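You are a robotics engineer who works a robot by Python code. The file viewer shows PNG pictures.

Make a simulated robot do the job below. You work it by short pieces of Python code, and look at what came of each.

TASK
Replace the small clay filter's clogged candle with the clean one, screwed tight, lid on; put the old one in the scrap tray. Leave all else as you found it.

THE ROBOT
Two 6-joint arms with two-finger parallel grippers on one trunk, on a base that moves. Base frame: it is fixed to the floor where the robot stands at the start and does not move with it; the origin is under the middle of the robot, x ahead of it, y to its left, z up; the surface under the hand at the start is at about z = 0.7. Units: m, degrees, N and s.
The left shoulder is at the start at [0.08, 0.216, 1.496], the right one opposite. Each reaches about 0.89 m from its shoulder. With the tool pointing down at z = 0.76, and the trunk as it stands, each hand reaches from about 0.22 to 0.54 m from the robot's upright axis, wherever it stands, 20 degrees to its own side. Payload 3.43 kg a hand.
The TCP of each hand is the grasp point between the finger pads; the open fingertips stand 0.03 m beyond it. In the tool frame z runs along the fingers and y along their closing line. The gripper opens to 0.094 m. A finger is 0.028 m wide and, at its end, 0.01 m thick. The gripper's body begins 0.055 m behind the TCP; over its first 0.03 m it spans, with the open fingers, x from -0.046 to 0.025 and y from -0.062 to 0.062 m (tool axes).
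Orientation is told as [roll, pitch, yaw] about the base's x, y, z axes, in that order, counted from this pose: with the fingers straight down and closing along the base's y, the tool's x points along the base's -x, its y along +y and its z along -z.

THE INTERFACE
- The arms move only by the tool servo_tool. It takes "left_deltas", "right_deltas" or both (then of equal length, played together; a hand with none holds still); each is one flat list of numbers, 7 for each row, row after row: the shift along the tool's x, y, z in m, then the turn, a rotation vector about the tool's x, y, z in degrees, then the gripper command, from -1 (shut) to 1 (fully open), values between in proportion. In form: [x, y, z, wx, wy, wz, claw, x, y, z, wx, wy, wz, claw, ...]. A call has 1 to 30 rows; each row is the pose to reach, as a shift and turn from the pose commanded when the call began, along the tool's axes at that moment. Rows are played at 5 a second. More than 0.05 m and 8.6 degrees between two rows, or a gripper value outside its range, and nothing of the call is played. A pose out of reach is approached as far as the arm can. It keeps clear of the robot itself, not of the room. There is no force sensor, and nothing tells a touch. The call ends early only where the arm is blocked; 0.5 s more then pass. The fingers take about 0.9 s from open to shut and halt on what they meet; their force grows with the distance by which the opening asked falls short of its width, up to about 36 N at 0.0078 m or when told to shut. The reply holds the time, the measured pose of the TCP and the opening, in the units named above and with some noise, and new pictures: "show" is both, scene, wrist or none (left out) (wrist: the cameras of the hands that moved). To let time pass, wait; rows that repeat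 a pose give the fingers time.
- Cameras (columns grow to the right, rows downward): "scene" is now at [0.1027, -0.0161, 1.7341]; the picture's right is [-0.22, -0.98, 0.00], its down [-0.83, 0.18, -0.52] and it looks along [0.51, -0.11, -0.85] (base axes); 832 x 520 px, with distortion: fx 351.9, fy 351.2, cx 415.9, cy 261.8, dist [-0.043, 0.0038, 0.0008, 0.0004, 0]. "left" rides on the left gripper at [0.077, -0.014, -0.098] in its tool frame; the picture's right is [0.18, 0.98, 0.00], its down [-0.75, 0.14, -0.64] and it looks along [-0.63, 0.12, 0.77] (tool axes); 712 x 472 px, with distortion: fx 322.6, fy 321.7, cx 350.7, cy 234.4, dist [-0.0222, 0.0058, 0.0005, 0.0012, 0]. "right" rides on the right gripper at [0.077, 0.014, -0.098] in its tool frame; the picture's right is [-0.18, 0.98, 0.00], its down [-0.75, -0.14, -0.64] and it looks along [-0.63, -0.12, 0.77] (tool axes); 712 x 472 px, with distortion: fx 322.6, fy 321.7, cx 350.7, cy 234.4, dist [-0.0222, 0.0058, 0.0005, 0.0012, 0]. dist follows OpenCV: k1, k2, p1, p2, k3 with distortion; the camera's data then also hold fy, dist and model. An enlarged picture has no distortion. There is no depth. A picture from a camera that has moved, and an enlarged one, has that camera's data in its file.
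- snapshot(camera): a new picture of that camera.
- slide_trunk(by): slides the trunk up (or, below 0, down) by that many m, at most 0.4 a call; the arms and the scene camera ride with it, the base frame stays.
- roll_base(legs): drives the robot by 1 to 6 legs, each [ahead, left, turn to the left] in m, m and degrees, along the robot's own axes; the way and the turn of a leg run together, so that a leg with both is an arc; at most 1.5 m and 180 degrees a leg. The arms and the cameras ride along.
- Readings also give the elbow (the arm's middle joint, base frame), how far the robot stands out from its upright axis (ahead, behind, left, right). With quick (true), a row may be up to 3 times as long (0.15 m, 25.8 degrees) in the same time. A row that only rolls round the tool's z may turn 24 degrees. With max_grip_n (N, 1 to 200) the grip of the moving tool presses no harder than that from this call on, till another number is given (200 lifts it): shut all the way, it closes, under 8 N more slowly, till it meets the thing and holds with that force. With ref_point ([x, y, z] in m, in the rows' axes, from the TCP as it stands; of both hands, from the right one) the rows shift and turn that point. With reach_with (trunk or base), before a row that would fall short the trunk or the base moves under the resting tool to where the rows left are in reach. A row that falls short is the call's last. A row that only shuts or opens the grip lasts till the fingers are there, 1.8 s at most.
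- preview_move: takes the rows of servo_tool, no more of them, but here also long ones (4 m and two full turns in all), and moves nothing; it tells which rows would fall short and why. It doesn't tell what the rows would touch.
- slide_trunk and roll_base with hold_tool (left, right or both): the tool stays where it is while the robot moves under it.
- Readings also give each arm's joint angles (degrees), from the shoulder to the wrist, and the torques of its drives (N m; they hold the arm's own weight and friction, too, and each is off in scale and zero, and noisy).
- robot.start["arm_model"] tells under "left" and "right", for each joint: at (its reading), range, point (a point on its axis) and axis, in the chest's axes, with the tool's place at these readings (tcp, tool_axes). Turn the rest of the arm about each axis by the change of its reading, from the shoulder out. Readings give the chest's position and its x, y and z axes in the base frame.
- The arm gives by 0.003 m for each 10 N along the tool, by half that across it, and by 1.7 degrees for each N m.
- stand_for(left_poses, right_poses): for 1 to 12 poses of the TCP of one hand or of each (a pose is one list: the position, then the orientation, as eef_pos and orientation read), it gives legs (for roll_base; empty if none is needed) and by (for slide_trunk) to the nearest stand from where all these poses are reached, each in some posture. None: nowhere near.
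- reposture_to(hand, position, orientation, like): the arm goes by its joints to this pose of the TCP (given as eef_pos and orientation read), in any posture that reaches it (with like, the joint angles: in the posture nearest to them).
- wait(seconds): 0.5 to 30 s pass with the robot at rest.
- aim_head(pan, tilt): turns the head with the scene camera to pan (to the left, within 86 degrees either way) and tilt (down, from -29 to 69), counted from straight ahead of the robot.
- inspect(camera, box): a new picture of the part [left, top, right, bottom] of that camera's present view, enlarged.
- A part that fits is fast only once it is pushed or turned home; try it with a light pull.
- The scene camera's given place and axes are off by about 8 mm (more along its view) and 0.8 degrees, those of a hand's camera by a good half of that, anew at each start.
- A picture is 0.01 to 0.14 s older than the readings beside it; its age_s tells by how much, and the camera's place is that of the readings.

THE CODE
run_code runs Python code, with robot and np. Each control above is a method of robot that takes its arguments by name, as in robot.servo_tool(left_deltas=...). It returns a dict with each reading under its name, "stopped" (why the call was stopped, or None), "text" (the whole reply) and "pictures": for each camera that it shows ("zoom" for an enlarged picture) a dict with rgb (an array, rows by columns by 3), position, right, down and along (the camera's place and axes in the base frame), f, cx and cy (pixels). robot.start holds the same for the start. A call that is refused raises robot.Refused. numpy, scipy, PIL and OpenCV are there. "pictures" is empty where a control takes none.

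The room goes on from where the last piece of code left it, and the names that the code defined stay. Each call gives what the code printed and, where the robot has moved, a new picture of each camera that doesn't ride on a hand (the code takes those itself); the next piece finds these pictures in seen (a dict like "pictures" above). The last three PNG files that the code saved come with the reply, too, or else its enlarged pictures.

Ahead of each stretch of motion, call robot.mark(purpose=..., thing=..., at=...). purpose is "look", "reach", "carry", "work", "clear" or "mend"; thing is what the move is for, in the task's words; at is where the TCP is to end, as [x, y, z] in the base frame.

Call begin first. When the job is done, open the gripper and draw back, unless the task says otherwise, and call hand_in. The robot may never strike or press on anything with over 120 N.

Request:
begin()

```text
The code runs in /workdir/runs/start0.
time_s: 0.0
left_eef_pos: [0.519, 0.1009, 1.0513]
left_orientation: [0.0, 0.0, 0.0]
left_width: 0.094
left_joint angles: [-14.8, 18.1, 0.0, 95.6, 0.0, -113.7, 14.8]
left_joint torques: [-0.1, 14.63, -0.51, 6.3, -0.02, 0.04, 0.01]
left_elbow: [0.2236, 0.1757, 1.1644]
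right_eef_pos: [0.4977, -0.4303, 1.0514]
right_orientation: [0.1, 0.0, 0.0]
right_width: 0.0941
right_joint angles: [27.1, 20.7, 0.0, 91.7, 0.0, -112.4, -27.1]
right_joint torques: [0.72, 14.19, -1.49, 5.2, 0.12, 0.32, 0.12]
right_elbow: [0.2236, -0.2894, 1.1693]
trunk travel left (down, up): [-0.827, 0.013]
robot x, y, heading: [0.0002, -0.0009, -0.1]
stands out: [0.566, 0.332, 0.304, 0.492]
chest position: [0.0, 0.0007, 1.4937]
chest axes: [[1.0, 0.0, -0.0002], [0.0, 1.0, 0.0001], [0.0002, -0.0001, 1.0]]
head pan, tilt: [-12.4, 58.3]
at 0 s; pictures: scene
```

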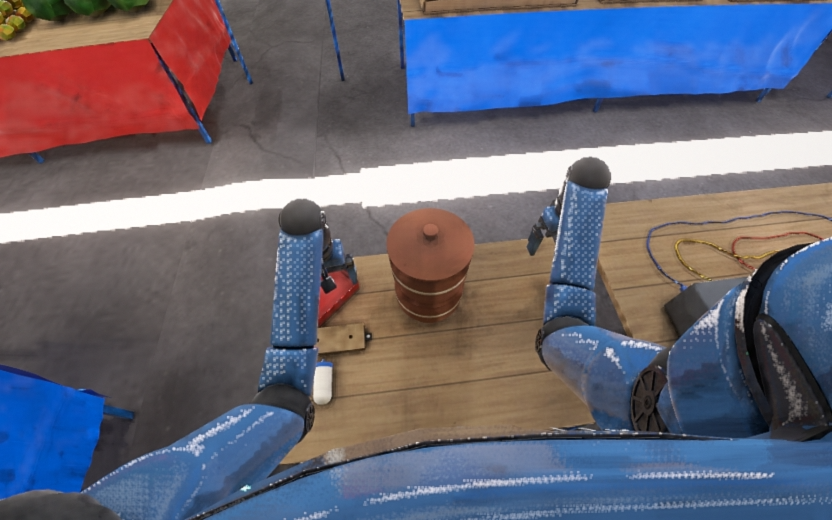

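```python
import pickle, json
from PIL import Image
print(robot.start.keys())
print(robot.start['arm_model'])
def save(p,name):
    Image.fromarray(np.asarray(p['rgb']).astype(np.uint8)).save(name)
def info(p):
    return {k:(np.round(v,4).tolist() if isinstance(v,(list,np.ndarray)) else v) for k,v in p.items() if k!='rgb'}
r=robot.inspect(camera='scene',box=[270,190,510,430]); z0=r['pictures']['zoom']; save(z0,'z0.png'); print(info(z0))
r=robot.snapshot(camera='left'); l0=r['pictures']['left']; save(l0,'l0.png'); print(info(l0))
r=robot.snapshot(camera='right'); r0=r['pictures']['right']; save(r0,'r0.png'); print(info(r0))
print(r['text'])
```

```text
dict_keys(['stopped', 'text', 'time_s', 'left_eef_pos', 'left_orientation', 'left_width', 'left_joint angles', 'left_joint torques', 'left_elbow', 'right_eef_pos', 'right_orientation', 'right_width', 'right_joint angles', 'right_joint torques', 'right_elbow', 'trunk travel left (down, up)', 'robot x, y, heading', 'stands out', 'chest position', 'chest axes', 'head pan, tilt', 'pictures', 'arm_model'])
{'left': {'at': [-14.75, 18.07, 0.0, 95.62, 0.0, -113.69, 14.75], 'range': [[-107.0, 107.0], [-66.0, 124.0], [0.0, 0.0], [2.0, 147.0], [-164.0, 164.0], [-115.0, 115.0], [-172.0, 172.0]], 'point': [[0.0796, 0.2157, 0.1021], [0.0796, 0.2157, 0.0002], [0.1123, 0.2071, -0.1031], [0.2225, 0.1781, -0.3328], [0.3268, 0.1506, -0.3259], [0.518, 0.1003, -0.239], [0.5181, 0.1003, -0.309]], 'axis': [[-0.0002, 0.0001, 1.0], [-0.2546, -0.967, 0.0], [0.0, 0.0, 0.0], [-0.2546, -0.967, 0.0], [-0.8854, 0.2331, -0.402], [-0.2546, -0.967, 0.0], [-0.0002, 0.0, 1.0]], 'slides': [False, False, False, False, False, False, False], 'tcp': [0.5181, 0.1003, -0.444], 'tool_axes': [[-1.0, 0.0, -0.0002], [0.0, 1.0, 0.0], [0.0002, 0.0, -1.0]]}, 'right': {'at':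 [27.15, 20.7, 0.0, 91.66, 0.0, -112.36, -27.15], 'range': [[-107.0, 107.0], [-66.0, 124.0], [0.0, 0.0], [2.0, 147.0], [-164.0, 164.0], [-115.0, 115.0], [-172.0, 172.0]], 'point': [[0.0796, -0.2155, 0.1021], [0.0796, -0.2155, 0.0002], [0.1139, -0.2331, -0.1015], [0.2245, -0.2898, -0.3257], [0.3207, -0.3391, -0.3212], [0.4984, -0.4302, -0.239], [0.4984, -0.4302, -0.309]], 'axis': [[0.0002, -0.0001, -1.0], [-0.4563, -0.8898, 0.0], [0.0, 0.0, 0.0], [-0.4563, -0.8898, 0.0], [0.8228, -0.422, 0.3807], [-0.4563, -0.8898, 0.0], [0.0002, -0.0001, -1.0]], 'slides': [False, False, False, False, False, False, False], 'tcp': [0.4984, -0.4303, -0.444], 'tool_axes': [[-1.0, 0.0001, -0.0002], [0.0001, 1.0, -0.0001], [0.0002, -0.0001, -1.0]]}}
{'position': [0.1027, -0.0161, 1.7341], 'right': [-0.2152, -0.9766, 0.0], 'down': [-0.8314, 0.1832, -0.5245], 'along': [0.5123, -0.1128, -0.8514], 'f': 747.6, 'cx': 472.5, 'cy': 154.5, 'age_s': 0.04}
{'position': [0.4413, 0.086, 1.1492], 'right': [-0.1837, 0.983, 0.0003], 'down': [0.7533, 0.1406, 0.6425], 'along': [0.6315, 0.1182, -0.7663], 'f': 322.6, 'cx': 350.7, 'cy': 234.4, 'fy': 321.7, 'dist': [-0.0222, 0.0058, 0.0005, 0.0012, 0.0], 'model': 'radial', 'age_s': 0.03}
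{'position': [0.4211, -0.4157, 1.1494], 'right': [0.1836, 0.983, -0.0008], 'down': [0.7539, -0.1402, 0.6418], 'along': [0.6308, -0.1185, -0.7669], 'f': 322.6, 'cx': 350.7, 'cy': 234.4, 'fy': 321.7, 'dist': [-0.0222, 0.0058, 0.0005, 0.0012, 0.0], 'model': 'radial', 'age_s': 0.047}
taken
at 0 s; pictures: z0.png, l0.png, r0.png
```

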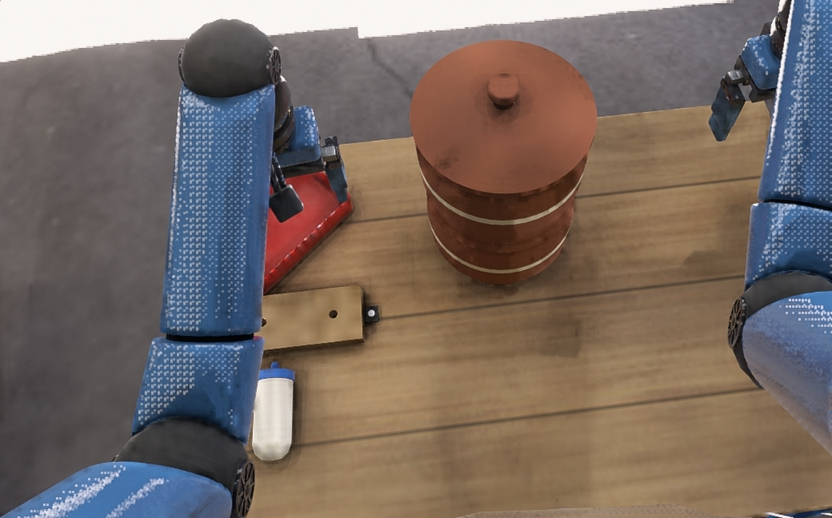

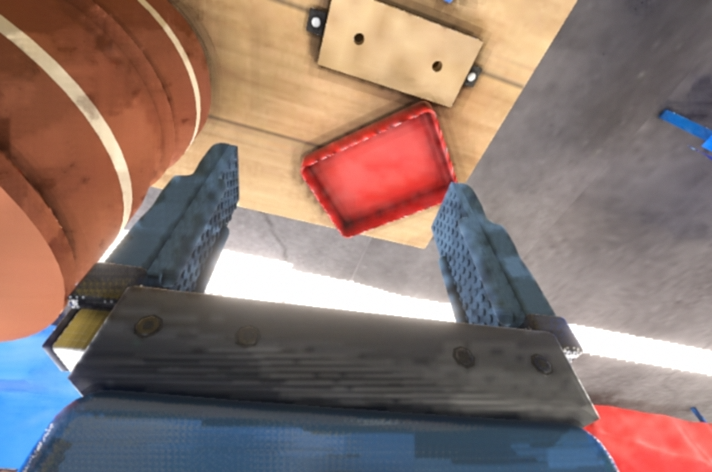

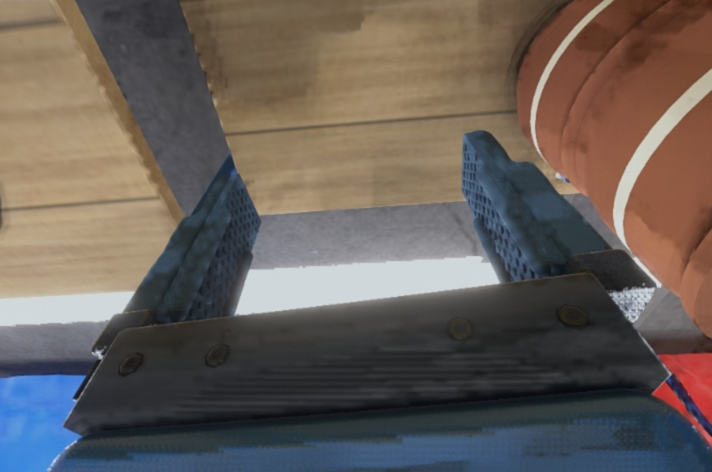

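```python
r=robot.inspect(camera='scene',box=[370,195,490,335]); z1=r['pictures']['zoom']; save(z1,'z1.png'); print(info(z1), z1['rgb'].shape)
r=robot.inspect(camera='scene',box=[290,310,400,420]); z2=r['pictures']['zoom']; save(z2,'z2.png'); print(info(z2))
r=robot.inspect(camera='left',box=[270,0,530,250]); z3=r['pictures']['zoom']; save(z3,'z3.png'); print(info(z3))
s0=robot.start['pictures']['scene']; print(info(s0))
```

```text
{'position': [0.1027, -0.0161, 1.7341], 'right': [-0.2152, -0.9766, 0.0], 'down': [-0.8314, 0.1832, -0.5245], 'along': [0.5123, -0.1128, -0.8514], 'f': 1296.3, 'cx': 363.7, 'cy': 247.3, 'age_s': 0.04} (518, 832, 3)
{'position': [0.1027, -0.0161, 1.7341], 'right': [-0.2152, -0.9766, 0.0], 'down': [-0.8314, 0.1832, -0.5245], 'along': [0.5123, -0.1128, -0.8514], 'f': 1624.2, 'cx': 747.4, 'cy': -223.1, 'age_s': 0.04}
{'position': [0.4413, 0.086, 1.1492], 'right': [-0.1837, 0.983, 0.0003], 'down': [0.7533, 0.1406, 0.6425], 'along': [0.6315, 0.1182, -0.7663], 'f': 602.1, 'cx': 263.0, 'cy': 445.2, 'age_s': 0.03}
{'position': [0.1027, -0.0161, 1.7341], 'right': [-0.2152, -0.9766, 0.0], 'down': [-0.8314, 0.1832, -0.5245], 'along': [0.5123, -0.1128, -0.8514], 'f': 351.9, 'cx': 415.9, 'cy': 261.8, 'fy': 351.2, 'dist': [-0.043, 0.0038, 0.0008, 0.0004, 0.0], 'model': 'radial', 'age_s': 0.04}
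at 0 s; pictures: z1.png, z2.png, z3.png
```

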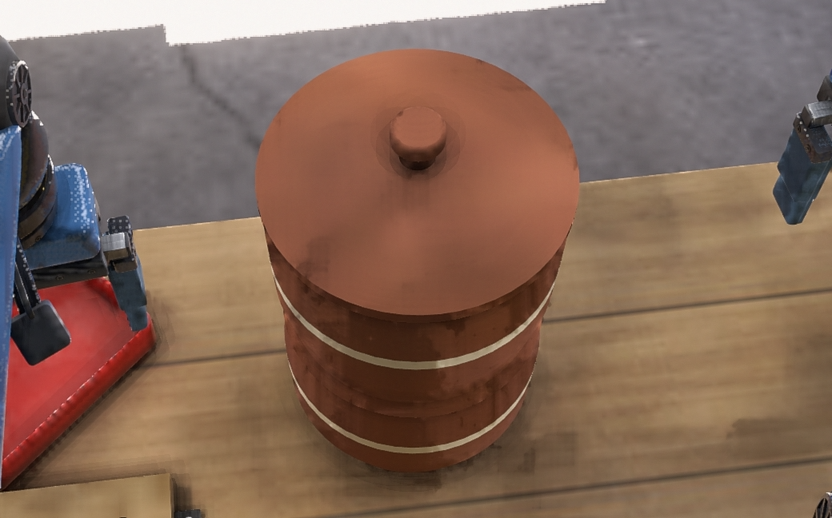

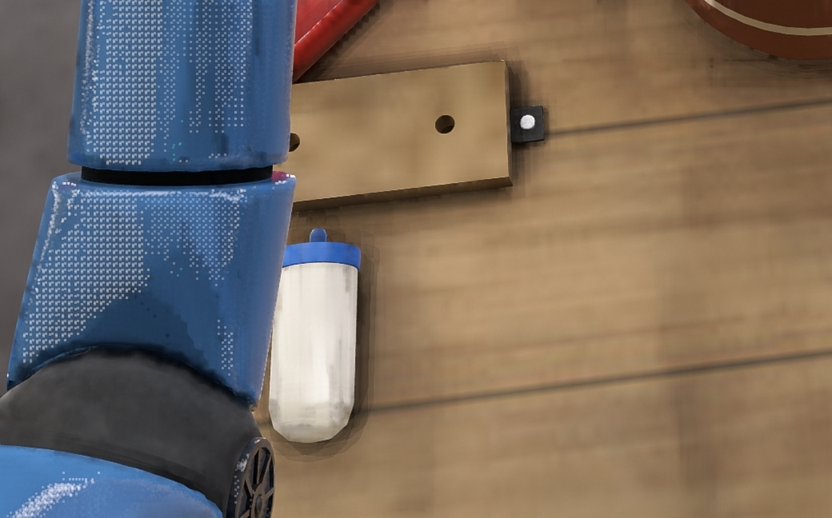

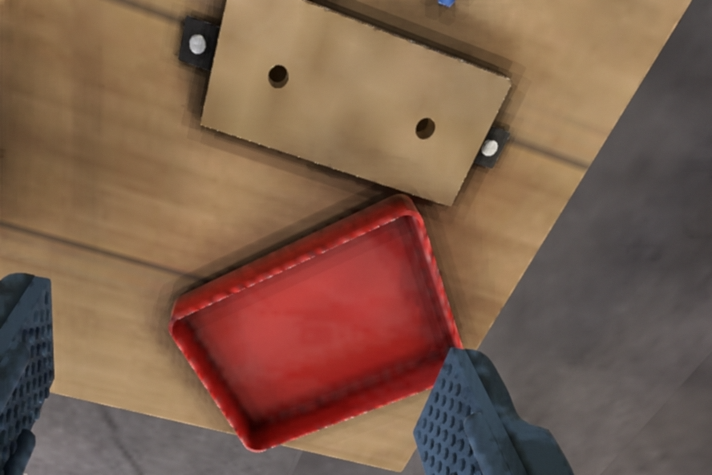

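```python
import cv2
from scipy.spatial.transform import Rotation as Rot
from scipy.optimize import least_squares
np.set_printoptions(precision=4,suppress=True)
def K(p):
    return np.array([[p['f'],0,p['cx']],[0,p.get('fy',p['f']),p['cy']],[0,0,1.]]), np.array(p.get('dist',[0,0,0,0,0]),float)
def camR(p):
    M=np.array([p['right'],p['down'],p['along']],float).T
    u,s,vt=np.linalg.svd(M); return u@vt
def ray(p,uv):
    k,d=K(p)
    n=cv2.undistortPoints(np.array(uv,float).reshape(-1,1,2),k,d).reshape(-1,2)
    v=np.c_[n,np.ones(len(n))]@camR(p).T
    v/=np.linalg.norm(v,axis=1)[:,None]
    return np.array(p['position'],float), (v[0] if np.ndim(uv)==1 else v)
def onz(p,uv,z):
    o,v=ray(p,uv)
    t=(z-o[2])/v[...,2]
    return o+v*np.asarray(t)[...,None]
def proj(p,X):
    k,d=K(p); X=np.array(X,float)
    c=(X.reshape(-1,3)-np.array(p['position']))@camR(p)
    uv,_=cv2.projectPoints(c,np.zeros(3),np.zeros(3),k,d)
    uv=uv.reshape(-1,2)
    return uv[0] if X.ndim==1 else uv
def tri(*obs):
    A=np.zeros((3,3));b=np.zeros(3);L=[]
    for p,uv in obs:
        o,v=ray(p,uv);P=np.eye(3)-np.outer(v,v);A+=P;b+=P@o;L.append((o,P))
    X=np.linalg.solve(A,b)
    return X,[round(float(np.linalg.norm(P@(X-o))),4) for o,P in L]
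print('hole1',tri((z2,(444.5,124)),(z3,(278,76))))
print('hole2',tri((z2,(291,142)),(z3,(425,128))))
print('screw',tri((z2,(527.5,122)),(z3,(197,44))))
print('blk corner far',tri((z2,(505,61)),(z3,(202,125))))
print('tray corner',tri((z1,(106,280)),(z3,(255,448))))
print('stem tip',tri((z2,(318,230)),(z3,(446,4))))
for uv in [(318,230),(320,255),(312,442),(272,380),(355,380),(281,255),(361,255)]:
    print(uv,onz(z2,uv,0.725))
for uv in [(401,470),(52,393),(587,167),(691,0)]: print('table',onz(z3,uv,0.70))
for uv in [(135,229),(258,217),(580,183),(775,162)]: print('table',onz(z1,uv,0.70))
```

```text
hole1 (array([0.5073, 0.1048, 0.6914]), [0.0036, 0.0036])
hole2 (array([0.5136, 0.204 , 0.7073]), [0.0055, 0.0055])
screw (array([0.5019, 0.0505, 0.6765]), [0.0029, 0.0029])
blk corner far (array([0.5503, 0.0594, 0.6721]), [0.0028, 0.0028])
tray corner (array([0.499 , 0.0716, 1.0854]), [0.0237, 0.0237])
stem tip (array([0.4486, 0.1904, 0.715 ]), [0.0058, 0.0058])
(318, 230) [0.4438 0.1826 0.725 ]
(320, 255) [0.4279 0.1826 0.725 ]
(312, 442) [0.3199 0.1959 0.725 ]
(272, 380) [0.3598 0.2164 0.725 ]
(355, 380) [0.3492 0.1683 0.725 ]
(281, 255) [0.4331 0.2062 0.725 ]
(361, 255) [0.4225 0.1579 0.725 ]
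table [0.818  0.2981 0.7   ]
table [ 0.7858 -0.0443  0.7   ]
table [0.5193 0.332  0.7   ]
table [0.421  0.3441 0.7   ]
table [0.7913 0.0536 0.7   ]
table [ 0.7796 -0.0623  0.7   ]
table [ 0.7512 -0.373   0.7   ]
table [ 0.734  -0.5665  0.7   ]
at 0 s; pictures: none, as the robot has not moved
```

```python
def show(p,name,scale=1,pts=None,crop=None):
    im=np.asarray(p['rgb']).astype(np.uint8).copy()
    if scale!=1: im=cv2.resize(im,None,fx=scale,fy=scale,interpolation=cv2.INTER_CUBIC)
    if pts is not None:
        for u,v in np.array(pts).reshape(-1,2):
            if abs(u)<1e4 and abs(v)<1e4: cv2.circle(im,(int(round((u+.5)*scale-.5)),int(round((v+.5)*scale-.5))),1,(0,255,0),-1)
    if crop is not None: im=im[int(crop[1]*scale):int(crop[3]*scale),int(crop[0]*scale):int(crop[2]*scale)]
    Image.fromarray(im).save(name)
r=robot.inspect(camera='left',box=[0,0,260,350]); z4=r['pictures']['zoom']; save(z4,'z4.png'); print(info(z4))
r=robot.inspect(camera='right',box=[470,0,712,350]); z5=r['pictures']['zoom']; save(z5,'z5.png'); print(info(z5))
r=robot.inspect(camera='scene',box=[500,150,832,430]); z6=r['pictures']['zoom']; save(z6,'z6.png'); print(info(z6))
```

```text
{'position': [0.4413, 0.086, 1.1492], 'right': [-0.1837, 0.983, 0.0003], 'down': [0.7533, 0.1406, 0.6425], 'along': [0.6315, 0.1182, -0.7663], 'f': 425.8, 'cx': 489.6, 'cy': 318.4, 'age_s': 0.03}
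{'position': [0.4211, -0.4157, 1.1494], 'right': [0.1836, 0.983, -0.0008], 'down': [0.7539, -0.1402, 0.6418], 'along': [0.6308, -0.1185, -0.7669], 'f': 428.2, 'cx': 219.5, 'cy': 318.4, 'age_s': 0.047}
{'position': [0.1027, -0.0161, 1.7341], 'right': [-0.2152, -0.9766, 0.0], 'down': [-0.8314, 0.1832, -0.5245], 'along': [0.5123, -0.1128, -0.8514], 'f': 608.9, 'cx': 35.5, 'cy': 207.4, 'age_s': 0.04}
at 0 s; pictures: z4.png, z5.png, z6.png
```

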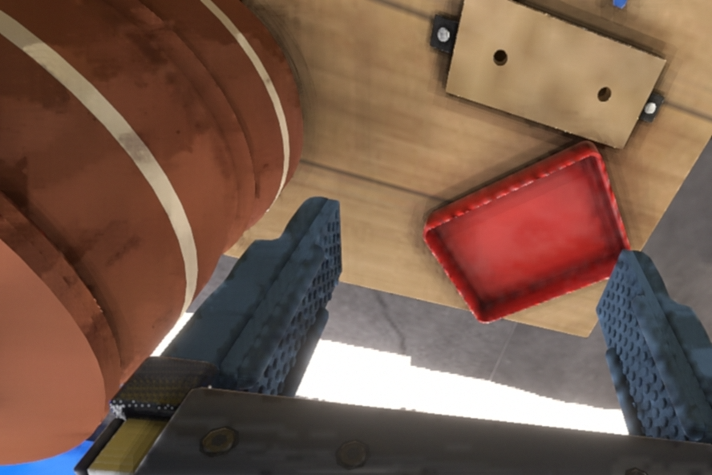

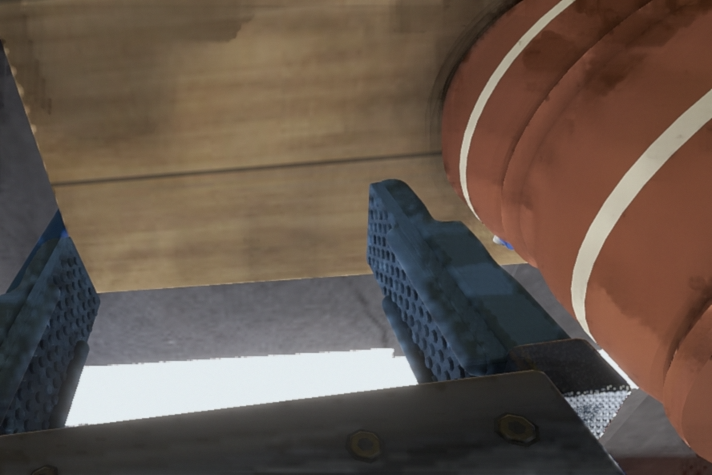

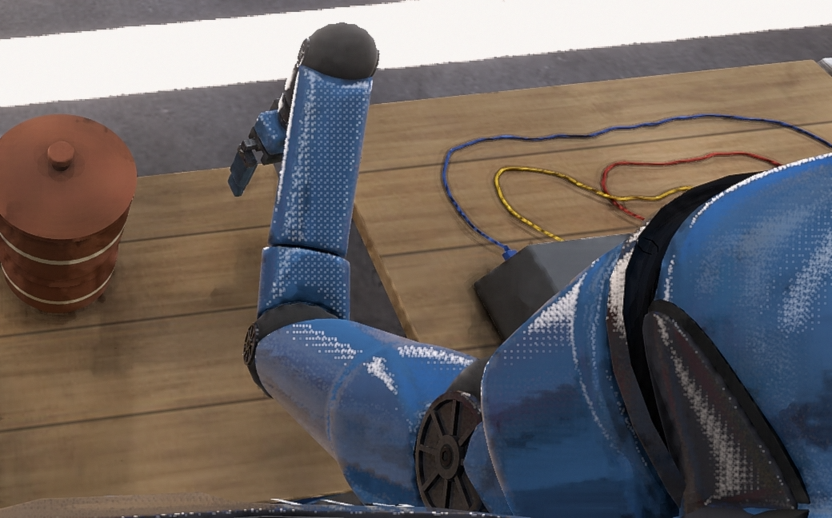

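```python
def stripe(p,seeds,half=8):
    # brightness centroid across the line near seeds
    g=np.asarray(p['rgb']).astype(float)[:,:,1]
    from scipy.ndimage import map_coordinates
    seeds=np.array(seeds,float); out=[]
    for i in range(len(seeds)-1):
        for t in (0,.33,.66):
            c=seeds[i]*(1-t)+seeds[i+1]*t; d=seeds[i+1]-seeds[i]; n=np.array([-d[1],d[0]])/np.linalg.norm(d)
            s=np.linspace(-half,half,81); P=c+s[:,None]*n
            v=map_coordinates(g,[P[:,1],P[:,0]],order=1,mode='nearest'); w=np.clip(v-(v.min()+v.max())/2,0,None)>0
            out.append(c+n*(s*w).sum()/w.sum())
    return np.array(out)
U={'s':(z1,stripe(z1,[(280,293),(305,327),(345,353),(385,363),(425,365),(470,356),(510,336),(540,308)])),
   'l':(z4,stripe(z4,[(10,28),(60,67),(110,115),(150,170),(180,222),(191,270)],20)),
   'r':(z5,stripe(z5,[(700,113),(660,150),(620,197),(590,248),(579,290)],20))}
Lo={'s':(z1,stripe(z1,[(303,396),(330,425),(370,445),(415,450),(460,443),(495,424),(520,398)],6)),
   'l':(z4,stripe(z4,[(212,8),(245,45),(270,88),(284,130),(285,165)],10)),
   'r':(z5,stripe(z5,[(560,10),(520,45),(490,87),(470,130),(463,165)],10))}
Lid={'s':(z1,np.array([(256,183),(270,128),(310,84),(360,58),(418,49),(480,60),(530,89),(565,130),(580,183),(565,238),(520,287),(470,309),(418,315),(360,306),(310,281),(270,235)],float)),
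     'l':(z4,np.array([(0,238),(40,280),(75,325),(98,365),(106,400),(90,435),(50,457),(10,464)],float))}
def cres(c,z,r,D):
    o=[]
    for k,(p,uv) in D.items():
        X=onz(p,uv,z); o.append(np.linalg.norm(X[:,:2]-c,axis=1)-r)
    return np.concatenate(o)
for nm,D,zz in (('U',U,.93),('Lo',Lo,.78),('Lid',Lid,1.0)):
    s=least_squares(lambda x:cres(x[:2],x[2],x[3],D),[.58,-.16,zz,.1]); print(nm,s.x,np.std(s.fun))
    if 'r' in D:
        D2={k:D[k] for k in 'lr'}
        s=least_squares(lambda x:cres(x[:2],x[2],x[3],D2),[.58,-.16,zz,.1]); print(' lr',nm,s.x,np.std(s.fun))
f=lambda x:np.r_[cres(x[:2],x[2],x[3],U),cres(x[:2],x[4],x[5],Lo),cres(x[:2],x[6],x[7],Lid)]
s=least_squares(f,[.58,-.16,.93,.1,.78,.1,1,.1]);print(s.x,np.std(s.fun))
for z in (1.0,1.02,1.04,1.06,1.08): print(z,onz(z1,(418,127),z),np.linalg.norm(onz(z1,(390,131),z)-onz(z1,(446,131),z)))
```

```text
U [ 0.5717 -0.1502  0.9575  0.1015] 0.0019976753620474883
 lr U [ 0.574  -0.1482  0.9514  0.0971] 0.000777620737544286
Lo [ 0.5715 -0.1524  0.8118  0.1013] 0.002382503026841949
 lr Lo [ 0.5693 -0.1513  0.8218  0.1062] 0.0010360530381146457
Lid [ 0.577  -0.1557  1.028   0.1078] 0.0020316473983198495
[ 0.5727 -0.1517  0.9594  0.1035  0.8115  0.1019  1.0324  0.1072] 0.0025089932245511955
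1.0 [ 0.6335 -0.1723  1.    ] 0.0394280449038565
1.02 [ 0.619 -0.168  1.02 ] 0.038353857602293845
1.04 [ 0.6046 -0.1637  1.04  ] 0.037279670300731205
1.06 [ 0.5901 -0.1595  1.06  ] 0.03620548299916858
1.08 [ 0.5757 -0.1552  1.08  ] 0.035131295697605945
at 0 s; pictures: none, as the robot has not moved
```

```python
AM=robot.start['arm_model']
R0=np.diag([-1.,1,-1])
def ori2R(o): return Rot.from_euler('xyz',o,degrees=True).as_matrix()@R0
def R2ori(R): return Rot.from_matrix(R@R0.T).as_euler('xyz',degrees=True)
def rot(ax,deg): 
    ax=np.array({'x':[1,0,0],'y':[0,1,0],'z':[0,0,1]}[ax] if isinstance(ax,str) else ax,float)
    return Rot.from_rotvec(ax/np.linalg.norm(ax)*np.radians(deg)).as_matrix()
def fk(h,q,chest=(0,0,1.4937),full=False):
    m=AM[h]; R=np.eye(3); t=np.zeros(3); pts=[]
    for i in range(7):
        a=np.array(m['axis'][i]); p=np.array(m['point'][i]); pts.append(R@p+t+chest)
        if np.linalg.norm(a)<.5: continue
        Ri=rot(a,q[i]-m['at'][i]); t=R@(p-Ri@p)+t; R=R@Ri
    P=R@np.array(m['tcp'])+t+chest; RR=R@np.array(m['tool_axes']).T
    return (P,RR,pts) if full else (P,RR)
IDX=[0,1,3,4,5,6]
def ik(h,P,R,q0,chest=(0,0,1.4937)):
    m=AM[h]; lo=np.array(m['range'])[IDX,0]; hi=np.array(m['range'])[IDX,1]
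    def f(x):
        q=np.zeros(7);q[IDX]=x; p,r=fk(h,q,chest)
        return np.r_[(p-P)*1000,Rot.from_matrix(r@R.T).as_rotvec()*200]
    s=least_squares(f,np.clip(np.array(q0)[IDX],lo+1e-3,hi-1e-3),bounds=(lo,hi))
    q=np.zeros(7);q[IDX]=s.x
    return q,float(np.linalg.norm(s.fun))
st=robot.start
qL=np.array(st['left_joint angles']);qR=np.array(st['right_joint angles'])
F=np.array([0.573,-0.151])
for tilt in (0,15,30):
    for z in (1.06,1.10,1.14):
        q,e=ik('right',np.r_[F,z],rot('y',-tilt)@R0,qR); print('R',tilt,z,q.round(0),round(e,1))
for dz in (0,-.04,-.08):
    for z in (0.94,0.97,1.0,1.12,1.15,1.18):
        q,e=ik('left',np.r_[F,z],R0,qL,(0,0,1.4937+dz)); print('L',dz,z,q.round(0),round(e,1))
print(robot.preview_move(right_deltas=[-0.075,0.279,-0.03,0,0,0,1])['text'])
```

```text
R 0 1.06 [  -7.   25.    0.   86.    0. -112.    7.] 0.0
R 0 1.1 [  -7.   26.    0.   91.    0. -115.    7.] 11.0
R 0 1.14 [  -7.   27.    0.   96.    0. -115.    7.] 33.7
R 15 1.06 [  -8.   17.    0.   98.   -2. -100.    8.] 0.0
R 15 1.1 [  -8.   19.    0.  102.   -2. -107.    7.] 0.0
R 15 1.14 [  -8.   22.    0.  106.   -2. -113.    7.] 0.0
R 30 1.06 [ -9.   9.   0. 105.  -5. -85.   9.] 0.0
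R 30 1.1 [ -9.  11.   0. 110.  -5. -91.   8.] 0.0
R 30 1.14 [ -9.  14.   0. 114.  -5. -98.   7.] 0.0
L 0 0.94 [-37.  54.   0.  12.   0. -63.  37.] 17.2
L 0 0.97 [-37.  57.   0.  12.   0. -68.  37.] 6.3
L 0 1.0 [-37.  53.   0.  26.   0. -79.  37.] 0.0
L 0 1.12 [ -37.   49.    0.   55.    0. -104.   37.] 0.0
L 0 1.15 [ -37.   50.    0.   58.    0. -108.   37.] 0.0
L 0 1.18 [ -37.   52.    0.   61.    0. -112.   37.] 0.0
L -0.04 0.94 [-37.  57.   0.  12.   0. -69.  37.] 2.9
L -0.04 0.97 [-37.  51.   0.  31.   0. -82.  37.] 0.0
L -0.04 1.0 [-37.  49.   0.  41.   0. -90.  37.] 0.0
L -0.04 1.12 [ -37.   51.    0.   59.    0. -110.   37.] 0.0
L -0.04 1.15 [ -37.   52.    0.   62.    0. -114.   37.] 0.0
L -0.04 1.18 [ -37.   55.    0.   61.    0. -115.   37.] 9.4
L -0.08 0.94 [-37.  50.   0.  35.   0. -85.  37.] 0.0
L -0.08 0.97 [-37.  49.   0.  43.   0. -92.  37.] 0.0
L -0.08 1.0 [-37.  48.   0.  49.   0. -97.  37.] 0.0
L -0.08 1.12 [ -37.   53.    0.   62.    0. -115.   37.] 0.0
L -0.08 1.15 [ -37.   56.    0.   60.    0. -115.   37.] 14.0
L -0.08 1.18 [ -37.   60.    0.   56.    0. -115.   37.] 26.9
every row is in reach
at 0 s; pictures: scene
```

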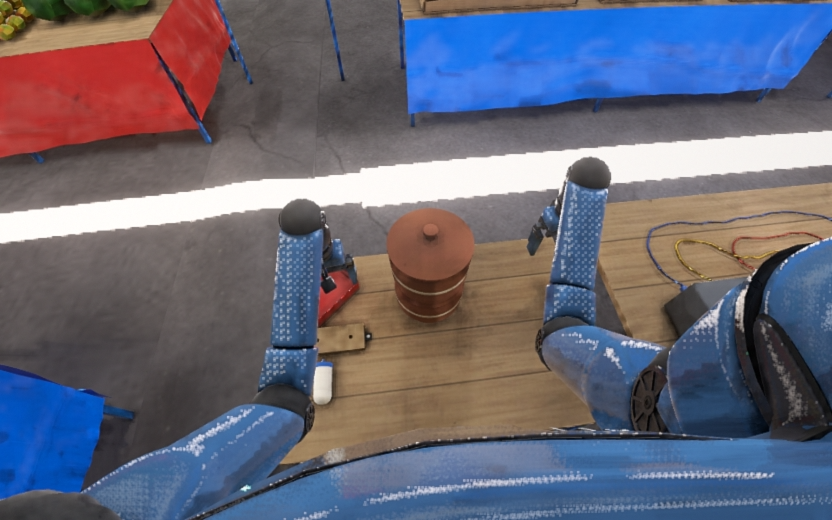

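```python
from scipy.interpolate import CubicSpline, PchipInterpolator
from scipy.spatial.transform import RotationSpline, Slerp
last=dict(robot.start)
CMD={h:[np.array(st[h+'_eef_pos']),R0.copy(),1.0] for h in ('left','right')}
def meas(h): return np.array(last[h+'_eef_pos']),ori2R(last[h+'_orientation'])
def g_of(w): return float(np.clip(w/0.094*2-1,-1,1))
def plan(h,wps,v=0.15,w=30,n=None,start=None,wz=80):
    """smooth path through way points (P,R,grip); gives poses at 5 Hz"""
    W=[start or CMD[h]]
    for P,R,g in wps:
        W.append([W[-1][0] if P is None else np.array(P,float),W[-1][1] if R is None else R,W[-1][2] if g is None else g])
    T=[0]
    for a,b in zip(W[:-1],W[1:]):
        rv=np.degrees(Rot.from_matrix(a[1].T@b[1]).as_rotvec())
        pure=np.linalg.norm(rv[:2])<1e-3 and np.linalg.norm(b[0]-a[0])<1e-6
        T.append(T[-1]+max(np.linalg.norm(b[0]-a[0])/v,np.linalg.norm(rv)/(wz if pure else w),0.05))
    T=np.array(T)
    ps=PchipInterpolator(T,np.array([x[0] for x in W])); gs=PchipInterpolator(T,[x[2] for x in W])
    sl=Slerp(T,Rot.from_matrix([x[1] for x in W]))
    N=n or max(2,int(np.ceil(T[-1]*5*1.25)))
    while True:
        u=np.arange(1,N+1)/N; a=0.2
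        s=np.where(u<a,u*u/(2*a),np.where(u>1-a,1-a-(1-u)**2/(2*a),u-a/2))/(1-a)
        t=np.clip(s*T[-1],0,T[-1])
        out=[[ps(x),sl(x).as_matrix(),float(np.clip(gs(x),-1,1))] for x in t]
        A=[W[0]]+out
        dm=max(np.linalg.norm(b[0]-a_[0]) for a_,b in zip(A[:-1],A[1:]))
        am=max(np.degrees(Rot.from_matrix(a_[1].T@b[1]).magnitude()) for a_,b in zip(A[:-1],A[1:]))
        if (dm<0.048 and am<8.4) or n: return out
        N+=1
def rows(h,poses,base=None):
    P0,Rb,_=base or CMD[h]; o=[]
    for P,R,g in poses:
        o+=list(Rb.T@(P-P0))+list(np.degrees(Rot.from_matrix(Rb.T@R).as_rotvec()))+[g]
    return [float(x) for x in o]
def check(h,poses,verbose=True,chest=None,q0=None):
    q=np.array(last[h+'_joint angles']) if q0 is None else q0; ch=np.array(last['chest position']) if chest is None else np.array(chest); Q=[];E=[]
    for P,R,g in poses:
        q,e=ik(h,P,R,q,ch);Q.append(q);E.append(e)
    Q=np.array(Q)
    if verbose: print(h,'n',len(poses),'max err',round(max(E),1),'qmin',Q.min(0).round(0),'qmax',Q.max(0).round(0),'end',Q[-1].round(0),'max step',np.abs(np.diff(Q,axis=0)).max().round(1) if len(Q)>1 else 0)
    return Q,E
def report():
    for h in ('left','right'):
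        P,R=meas(h)
        print(h,P,last[h+'_orientation'],'w',last[h+'_width'],'| err mm',((P-CMD[h][0])*1000).round(1),'deg',np.degrees(Rot.from_matrix(R@CMD[h][1].T).as_rotvec()).round(1),'q',last[h+'_joint angles'],'tq',last[h+'_joint torques'])
    print('t',last['time_s'],'chest',last['chest position'],'stopped',last['stopped'])
def go(left=None,right=None,quiet=False,**kw):
    global last
    D={h:list(p) for h,p in (('left',left),('right',right)) if p is not None}
    N=max(len(p) for p in D.values())
    for p in D.values(): p+= [p[-1]]*(N-len(p))
    k=int(np.ceil(N/30)); edges=np.linspace(0,N,k+1).round().astype(int)
    for a,b in zip(edges[:-1],edges[1:]):
        r=robot.servo_tool(**{h+'_deltas':rows(h,p[a:b]) for h,p in D.items()},**kw)
        last=r
        for h,p in D.items(): CMD[h]=[np.array(p[b-1][0]),p[b-1][1],p[b-1][2]]
        if r['stopped']:
            print('STOPPED',r['text']); break
    if not quiet: report()
    return r
def snap(cam,name=None):
    p=robot.snapshot(camera=cam)['pictures'][cam]
    if name: save(p,name)
    return p
def zoom(cam,box,name=None):
    p=robot.inspect(camera=cam,box=[int(x) for x in box])['pictures']['zoom']
    if name: save(p,name)
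    return p
Rlid=rot('y',-25)@R0
pre=np.array([0.573,-0.151,1.083])-0.06*Rlid[:,2]
tr=plan('right',[((0.505,-0.36,1.105),rot('y',-13)@R0,1),((0.53,-0.25,1.137),rot('y',-22)@R0,1),(pre,Rlid,1)])
check('right',tr)
print(robot.preview_move(right_deltas=rows('right',tr))['text'])
robot.mark(purpose='reach',thing='filter lid',at=pre.tolist())
go(right=tr)
r1=snap('right','r1.png'); s1=zoom('scene',[370,170,490,300],'s1.png')
```

```text
right n 13 max err 0.0 qmin [ -10.   12.    0.   93.   -4. -114.  -27.] qmax [  27.   20.    0.  119.    5. -105.    8.] end [ -10.   13.    0.  116.   -4. -105.    8.] max step 6.1
every row is in reach
left [0.5193 0.1009 1.0509] [0.0, 0.0, 0.0] w 0.094 | err mm [ 0.3  0.  -0.4] deg [0. 0. 0.] q [-14.8, 18.1, 0.0, 95.5, 0.0, -113.6, 14.8] tq [-0.49, 14.8, -0.92, 6.92, 0.1, 0.0, -0.04]
right [ 0.5483 -0.1515  1.1361] [0.0, -25.1, -0.1] w 0.0941 | err mm [ 0.7 -0.5 -1.3] deg [-0.  -0.1 -0.1] q [-9.5, 12.9, 0.0, 116.2, -4.1, -104.2, 7.8] tq [0.89, 11.3, -1.82, 4.83, 0.15, 0.82, 0.14]
t 3.0 chest [0.0001, 0.0009, 1.4937] stopped None
at 3 s; pictures: scene, r1.png, s1.png
```

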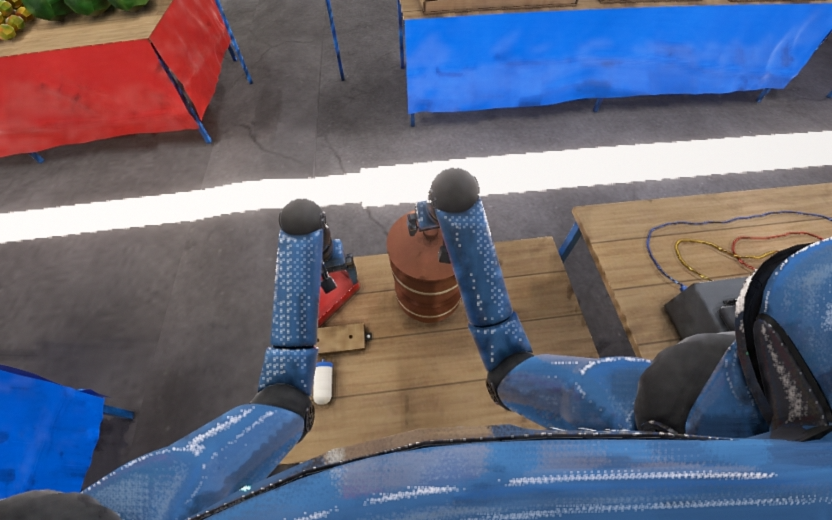

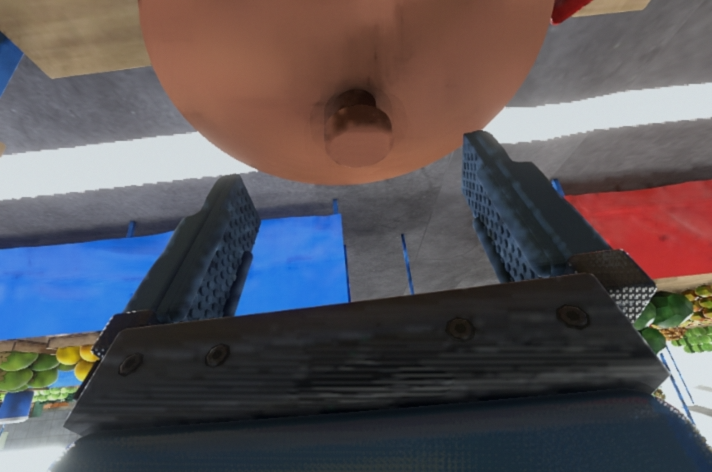

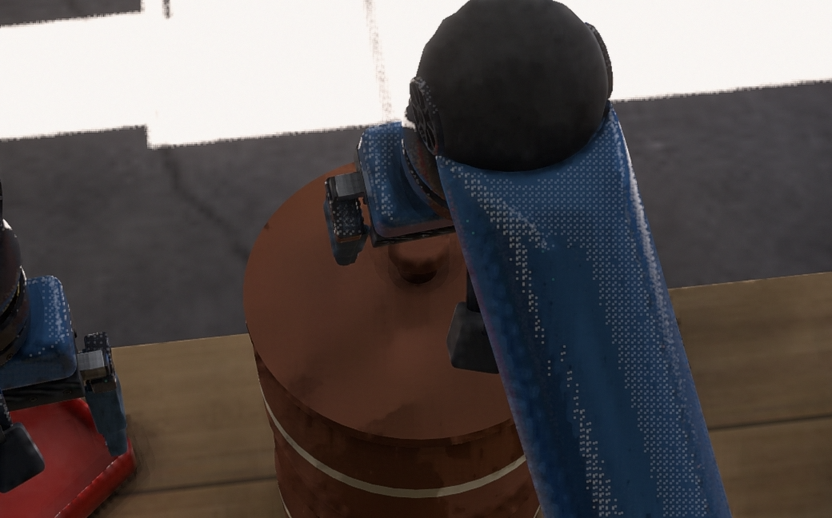

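```python
r1z=zoom('right',[290,65,430,195],'r1z.png')
im=np.asarray(r1['rgb']).astype(float)
def edge(p,seeds,half=6,ch=None):
    from scipy.ndimage import map_coordinates, gaussian_filter1d
    im=np.asarray(p['rgb']).astype(float); seeds=np.array(seeds,float); out=[]
    for i in range(len(seeds)):
        d=seeds[min(i+1,len(seeds)-1)]-seeds[max(i-1,0)]; n=np.array([-d[1],d[0]])/np.linalg.norm(d)
        s=np.linspace(-half,half,int(half*10)+1); P=seeds[i]+s[:,None]*n
        v=np.stack([map_coordinates(im[:,:,c],[P[:,1],P[:,0]],order=1,mode='nearest') for c in range(3)],1)
        if ch is not None: v=(v@np.array(ch,float))[:,None]
        g=np.linalg.norm(gaussian_filter1d(v,4,axis=0,order=1),axis=1)
        out.append(P[np.argmax(g)])
    return np.array(out)
e=edge(r1,[(139,10),(145,45),(160,85),(190,124),(225,152),(270,173),(330,184),(390,178),(440,159),(490,121),(520,85),(540,50),(552,12)])
Lid['r1']=(r1,e); show(r1,'r1e.png',1.5,e)
s=least_squares(lambda x:cres(x[:2],x[2],x[3],{'a':Lid['r1'],'l':Lid['l']}),[.58,-.16,1.03,.1]); print(s.x,np.std(s.fun))
s=least_squares(lambda x:cres(x[:2],x[2],x[3],Lid),[.58,-.16,1.03,.1]); print(s.x,np.std(s.fun))
for rr in (.10,.105,.11):
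    s=least_squares(lambda x:cres(x[:2],x[2],rr,{'a':Lid['r1']}),[.58,-.16,1.03]); print(rr,s.x,np.std(s.fun))
print(info(r1z))
```

```text
[ 0.5691 -0.1464  1.0333  0.1054] 0.0019510392439304565
[ 0.5737 -0.1512  1.0306  0.1065] 0.0036038051753053907
0.1 [ 0.5597 -0.1459  1.0416] 0.0002857864208377493
0.105 [ 0.5658 -0.1464  1.034 ] 0.00030007574187998015
0.11 [ 0.572  -0.1468  1.0265] 0.0003143650629189129
{'position': [0.4368, -0.1367, 1.1923], 'right': [0.1679, 0.9826, 0.0791], 'down': [0.4093, -0.1425, 0.9012], 'along': [0.8969, -0.1189, -0.4261], 'f': 1162.9, 'cx': 322.6, 'cy': 617.0, 'age_s': 0.02}
at 3 s; pictures: r1z.png, r1e.png
```

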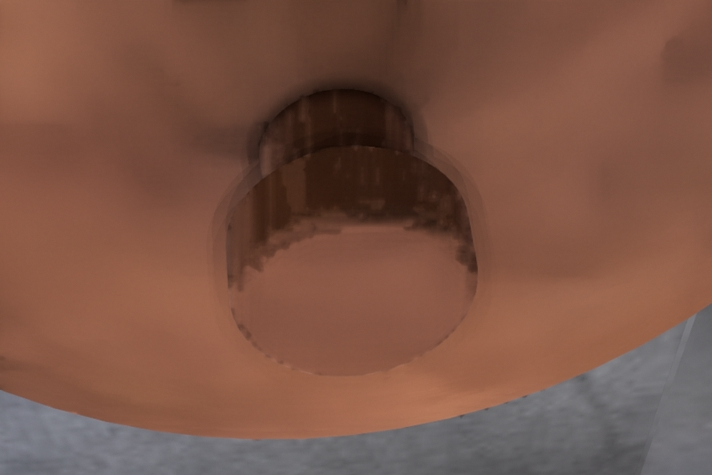

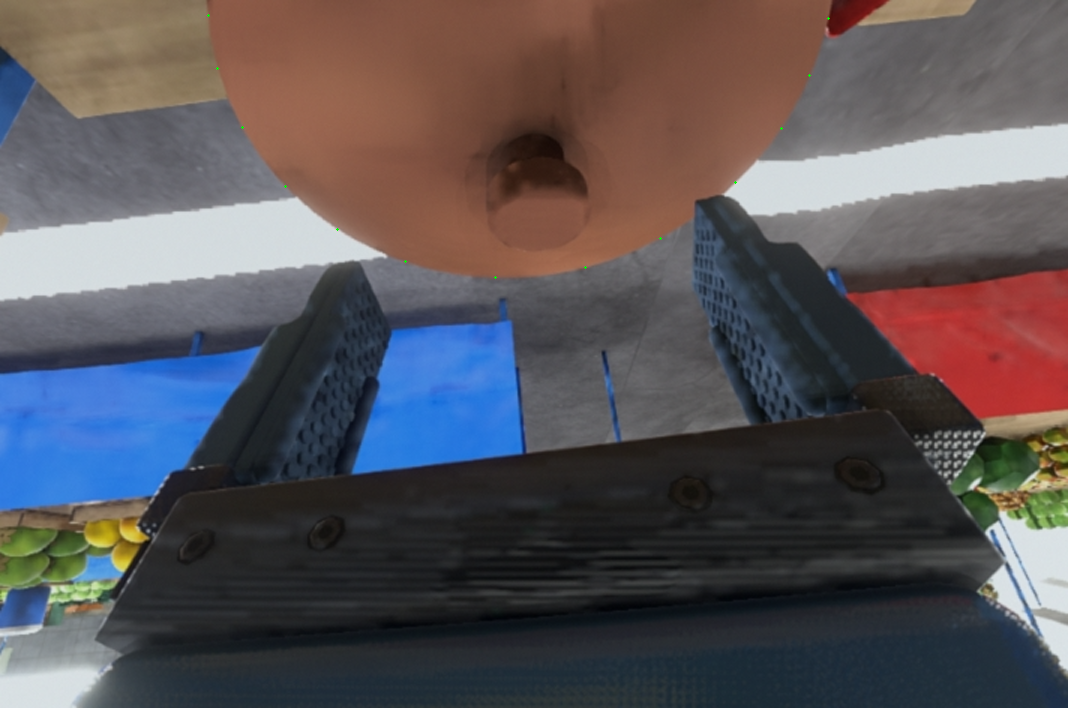

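```python
top=np.array([(228,290),(238,330),(275,361),(345,376),(410,364),(460,330),(478,285),(440,232),(350,215),(265,243)],float)
bot=np.array([(232,212),(275,168),(350,146),(420,160),(465,198)],float)
neck=np.array([(260,140),(290,102),(338,89),(385,100),(411,128)],float)
for cx in (0.566,0.570,0.574):
    s=least_squares(lambda x:cres(np.array([cx,x[0]]),x[1],x[2],{'a':(r1z,top)}),[-.147,1.08,.018]); cy,zt,rk=s.x
    s2=least_squares(lambda x:cres(np.array([cx,cy]),x[0],rk,{'a':(r1z,bot)}),[1.06])
    s3=least_squares(lambda x:cres(np.array([cx,cy]),x[0],x[1],{'a':(r1z,neck)}),[1.04,.012])
    print(cx,s.x,s2.x,s3.x)
print(tri((r1z,(352,293)),(z1,(418,127))))
```

```text
0.566 [-0.1455  1.0831  0.0172] [1.0716] [1.0547 0.0118]
0.57 [-0.1458  1.0798  0.0177] [1.0679] [1.0504 0.0122]
0.574 [-0.1461  1.0764  0.0182] [1.0641] [1.0461 0.0125]
(array([ 0.5751, -0.1508,  1.0768]), [0.0053, 0.0053])
at 3 s; pictures: none, as the robot has not moved
```

```python
Pk=np.array([0.565,-0.1465,1.0855])
robot.mark(purpose='reach',thing='filter lid',at=Pk.tolist())
tr=plan('right',[(Pk,Rlid,g_of(0.06))],v=0.06)
tr+=[[Pk,Rlid,-1]]
go(right=tr,max_grip_n=30)
r2=snap('right','r2.png')
```

```text
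left [0.519  0.1008 1.0511] [0.0, 0.0, 0.0] w 0.094 | err mm [ 0.  -0.1 -0.2] deg [0. 0. 0.] q [-14.8, 18.1, 0.0, 95.5, 0.0, -113.6, 14.8] tq [-0.48, 14.51, -0.53, 5.93, 0.08, 0.02, 0.01]
right [ 0.5654 -0.1468  1.0856] [0.1, -24.9, -0.1] w 0.0354 | err mm [ 0.4 -0.3  0.1] deg [ 0.1  0.1 -0.1] q [-9.7, 11.9, 0.0, 107.4, -4.1, -94.7, 8.6] tq [0.73, 11.46, -1.55, 5.49, 0.03, 0.74, 0.08]
t 5.4 chest [-0.0004, 0.0008, 1.4937] stopped None
at 5 s; pictures: scene, r2.png
```

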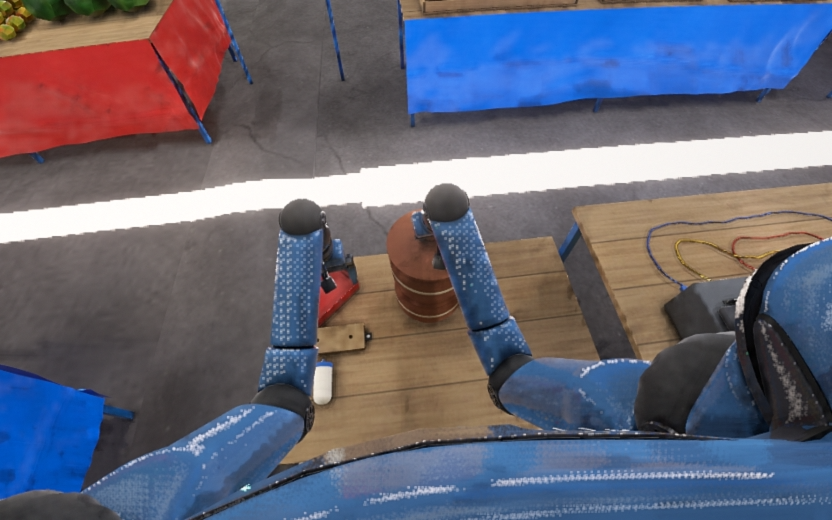

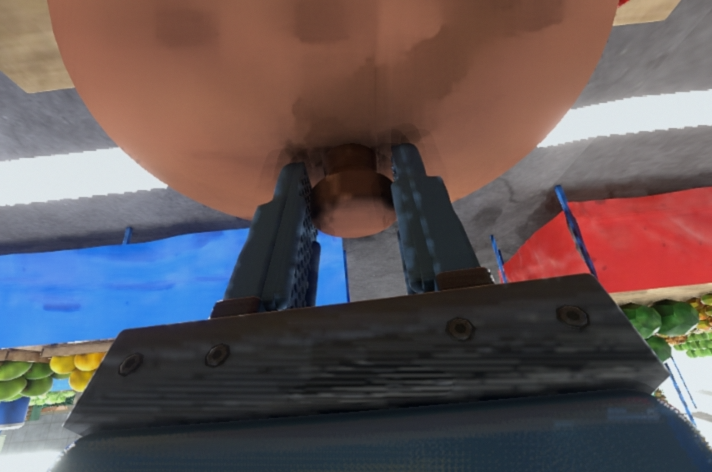

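```python
Pup=Pk+[0,0,0.055]
robot.mark(purpose='carry',thing='filter lid',at=Pup.tolist())
tr=plan('right',[(Pup,Rlid,-1)],v=0.06)
go(right=tr,max_grip_n=200)
r3=snap('right','r3.png'); l3=snap('left','l3.png')
```

```text
left [0.5193 0.0994 1.0513] [0.0, 0.1, 0.0] w 0.094 | err mm [ 0.3 -1.5  0. ] deg [0.  0.1 0. ] q [-14.7, 18.1, 0.0, 95.6, 0.0, -113.7, 14.7] tq [-0.13, 14.73, -0.27, 5.89, 0.02, 0.03, -0.04]
right [ 0.5656 -0.1456  1.1394] [0.1, -24.8, -0.1] w 0.0354 | err mm [ 0.6  0.9 -1.1] deg [ 0.1  0.2 -0.1] q [-9.9, 15.8, 0.0, 113.0, -4.2, -104.2, 8.0] tq [0.34, 14.93, -1.64, 6.83, -0.09, 1.16, 0.09]
t 7.5 chest [0.0024, -0.0003, 1.4961] stopped None
at 8 s; pictures: scene, r3.png, l3.png
```

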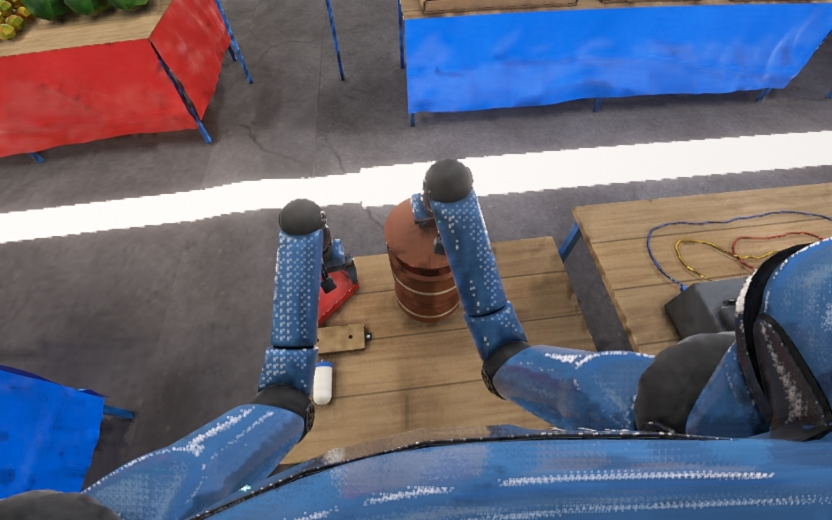

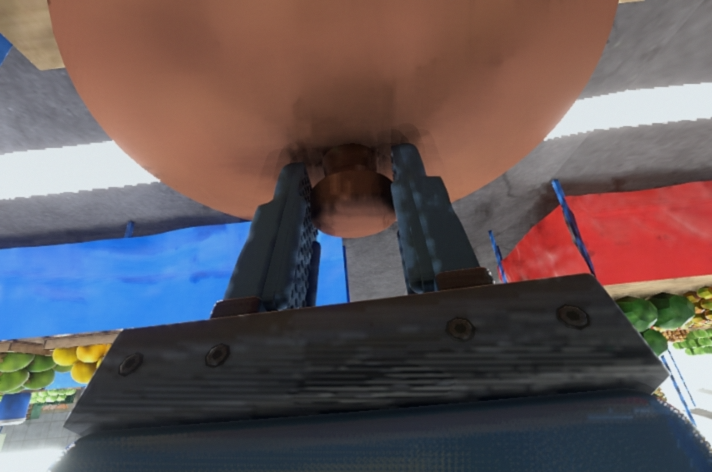

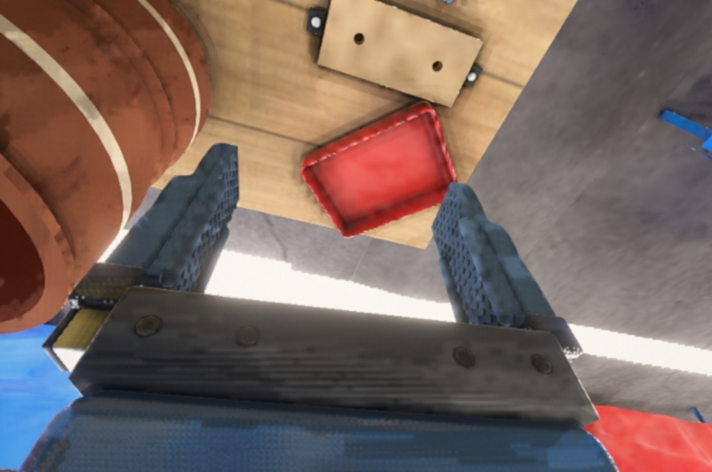

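```python
Ppark=np.array([0.53,-0.44,1.14])
robot.mark(purpose='carry',thing='filter lid',at=Ppark.tolist())
tr=plan('right',[(Ppark,Rlid,-1)],v=0.16)
check('right',tr)
go(right=tr)
s2=zoom('scene',[375,205,485,325],'s2.png'); s2f=snap('scene')
```

```text
right n 12 max err 0.0 qmin [  -9.   13.    0.  109.   -4. -105.  -26.] qmax [  32.   18.    0.  117.   13. -104.    7.] end [  32.   18.    0.  109.   13. -105.  -26.] max step 4.6
left [0.5191 0.0992 1.0513] [0.0, 0.1, 0.0] w 0.094 | err mm [ 0.1 -1.7  0. ] deg [0.  0.1 0. ] q [-14.7, 18.1, 0.0, 95.6, 0.0, -113.7, 14.8] tq [-0.59, 14.63, -0.37, 6.32, 0.07, 0.03, -0.05]
right [ 0.5291 -0.4403  1.1382] [0.1, -24.8, -0.1] w 0.0354 | err mm [-0.9 -0.3 -1.8] deg [ 0.1  0.2 -0.1] q [31.7, 18.6, 0.0, 108.3, 13.2, -105.0, -25.7] tq [0.23, 15.95, -1.56, 7.04, 0.54, 1.16, 0.12]
t 10.4 chest [0.0022, -0.0007, 1.4961] stopped None
at 10 s; pictures: scene, s2.png
```

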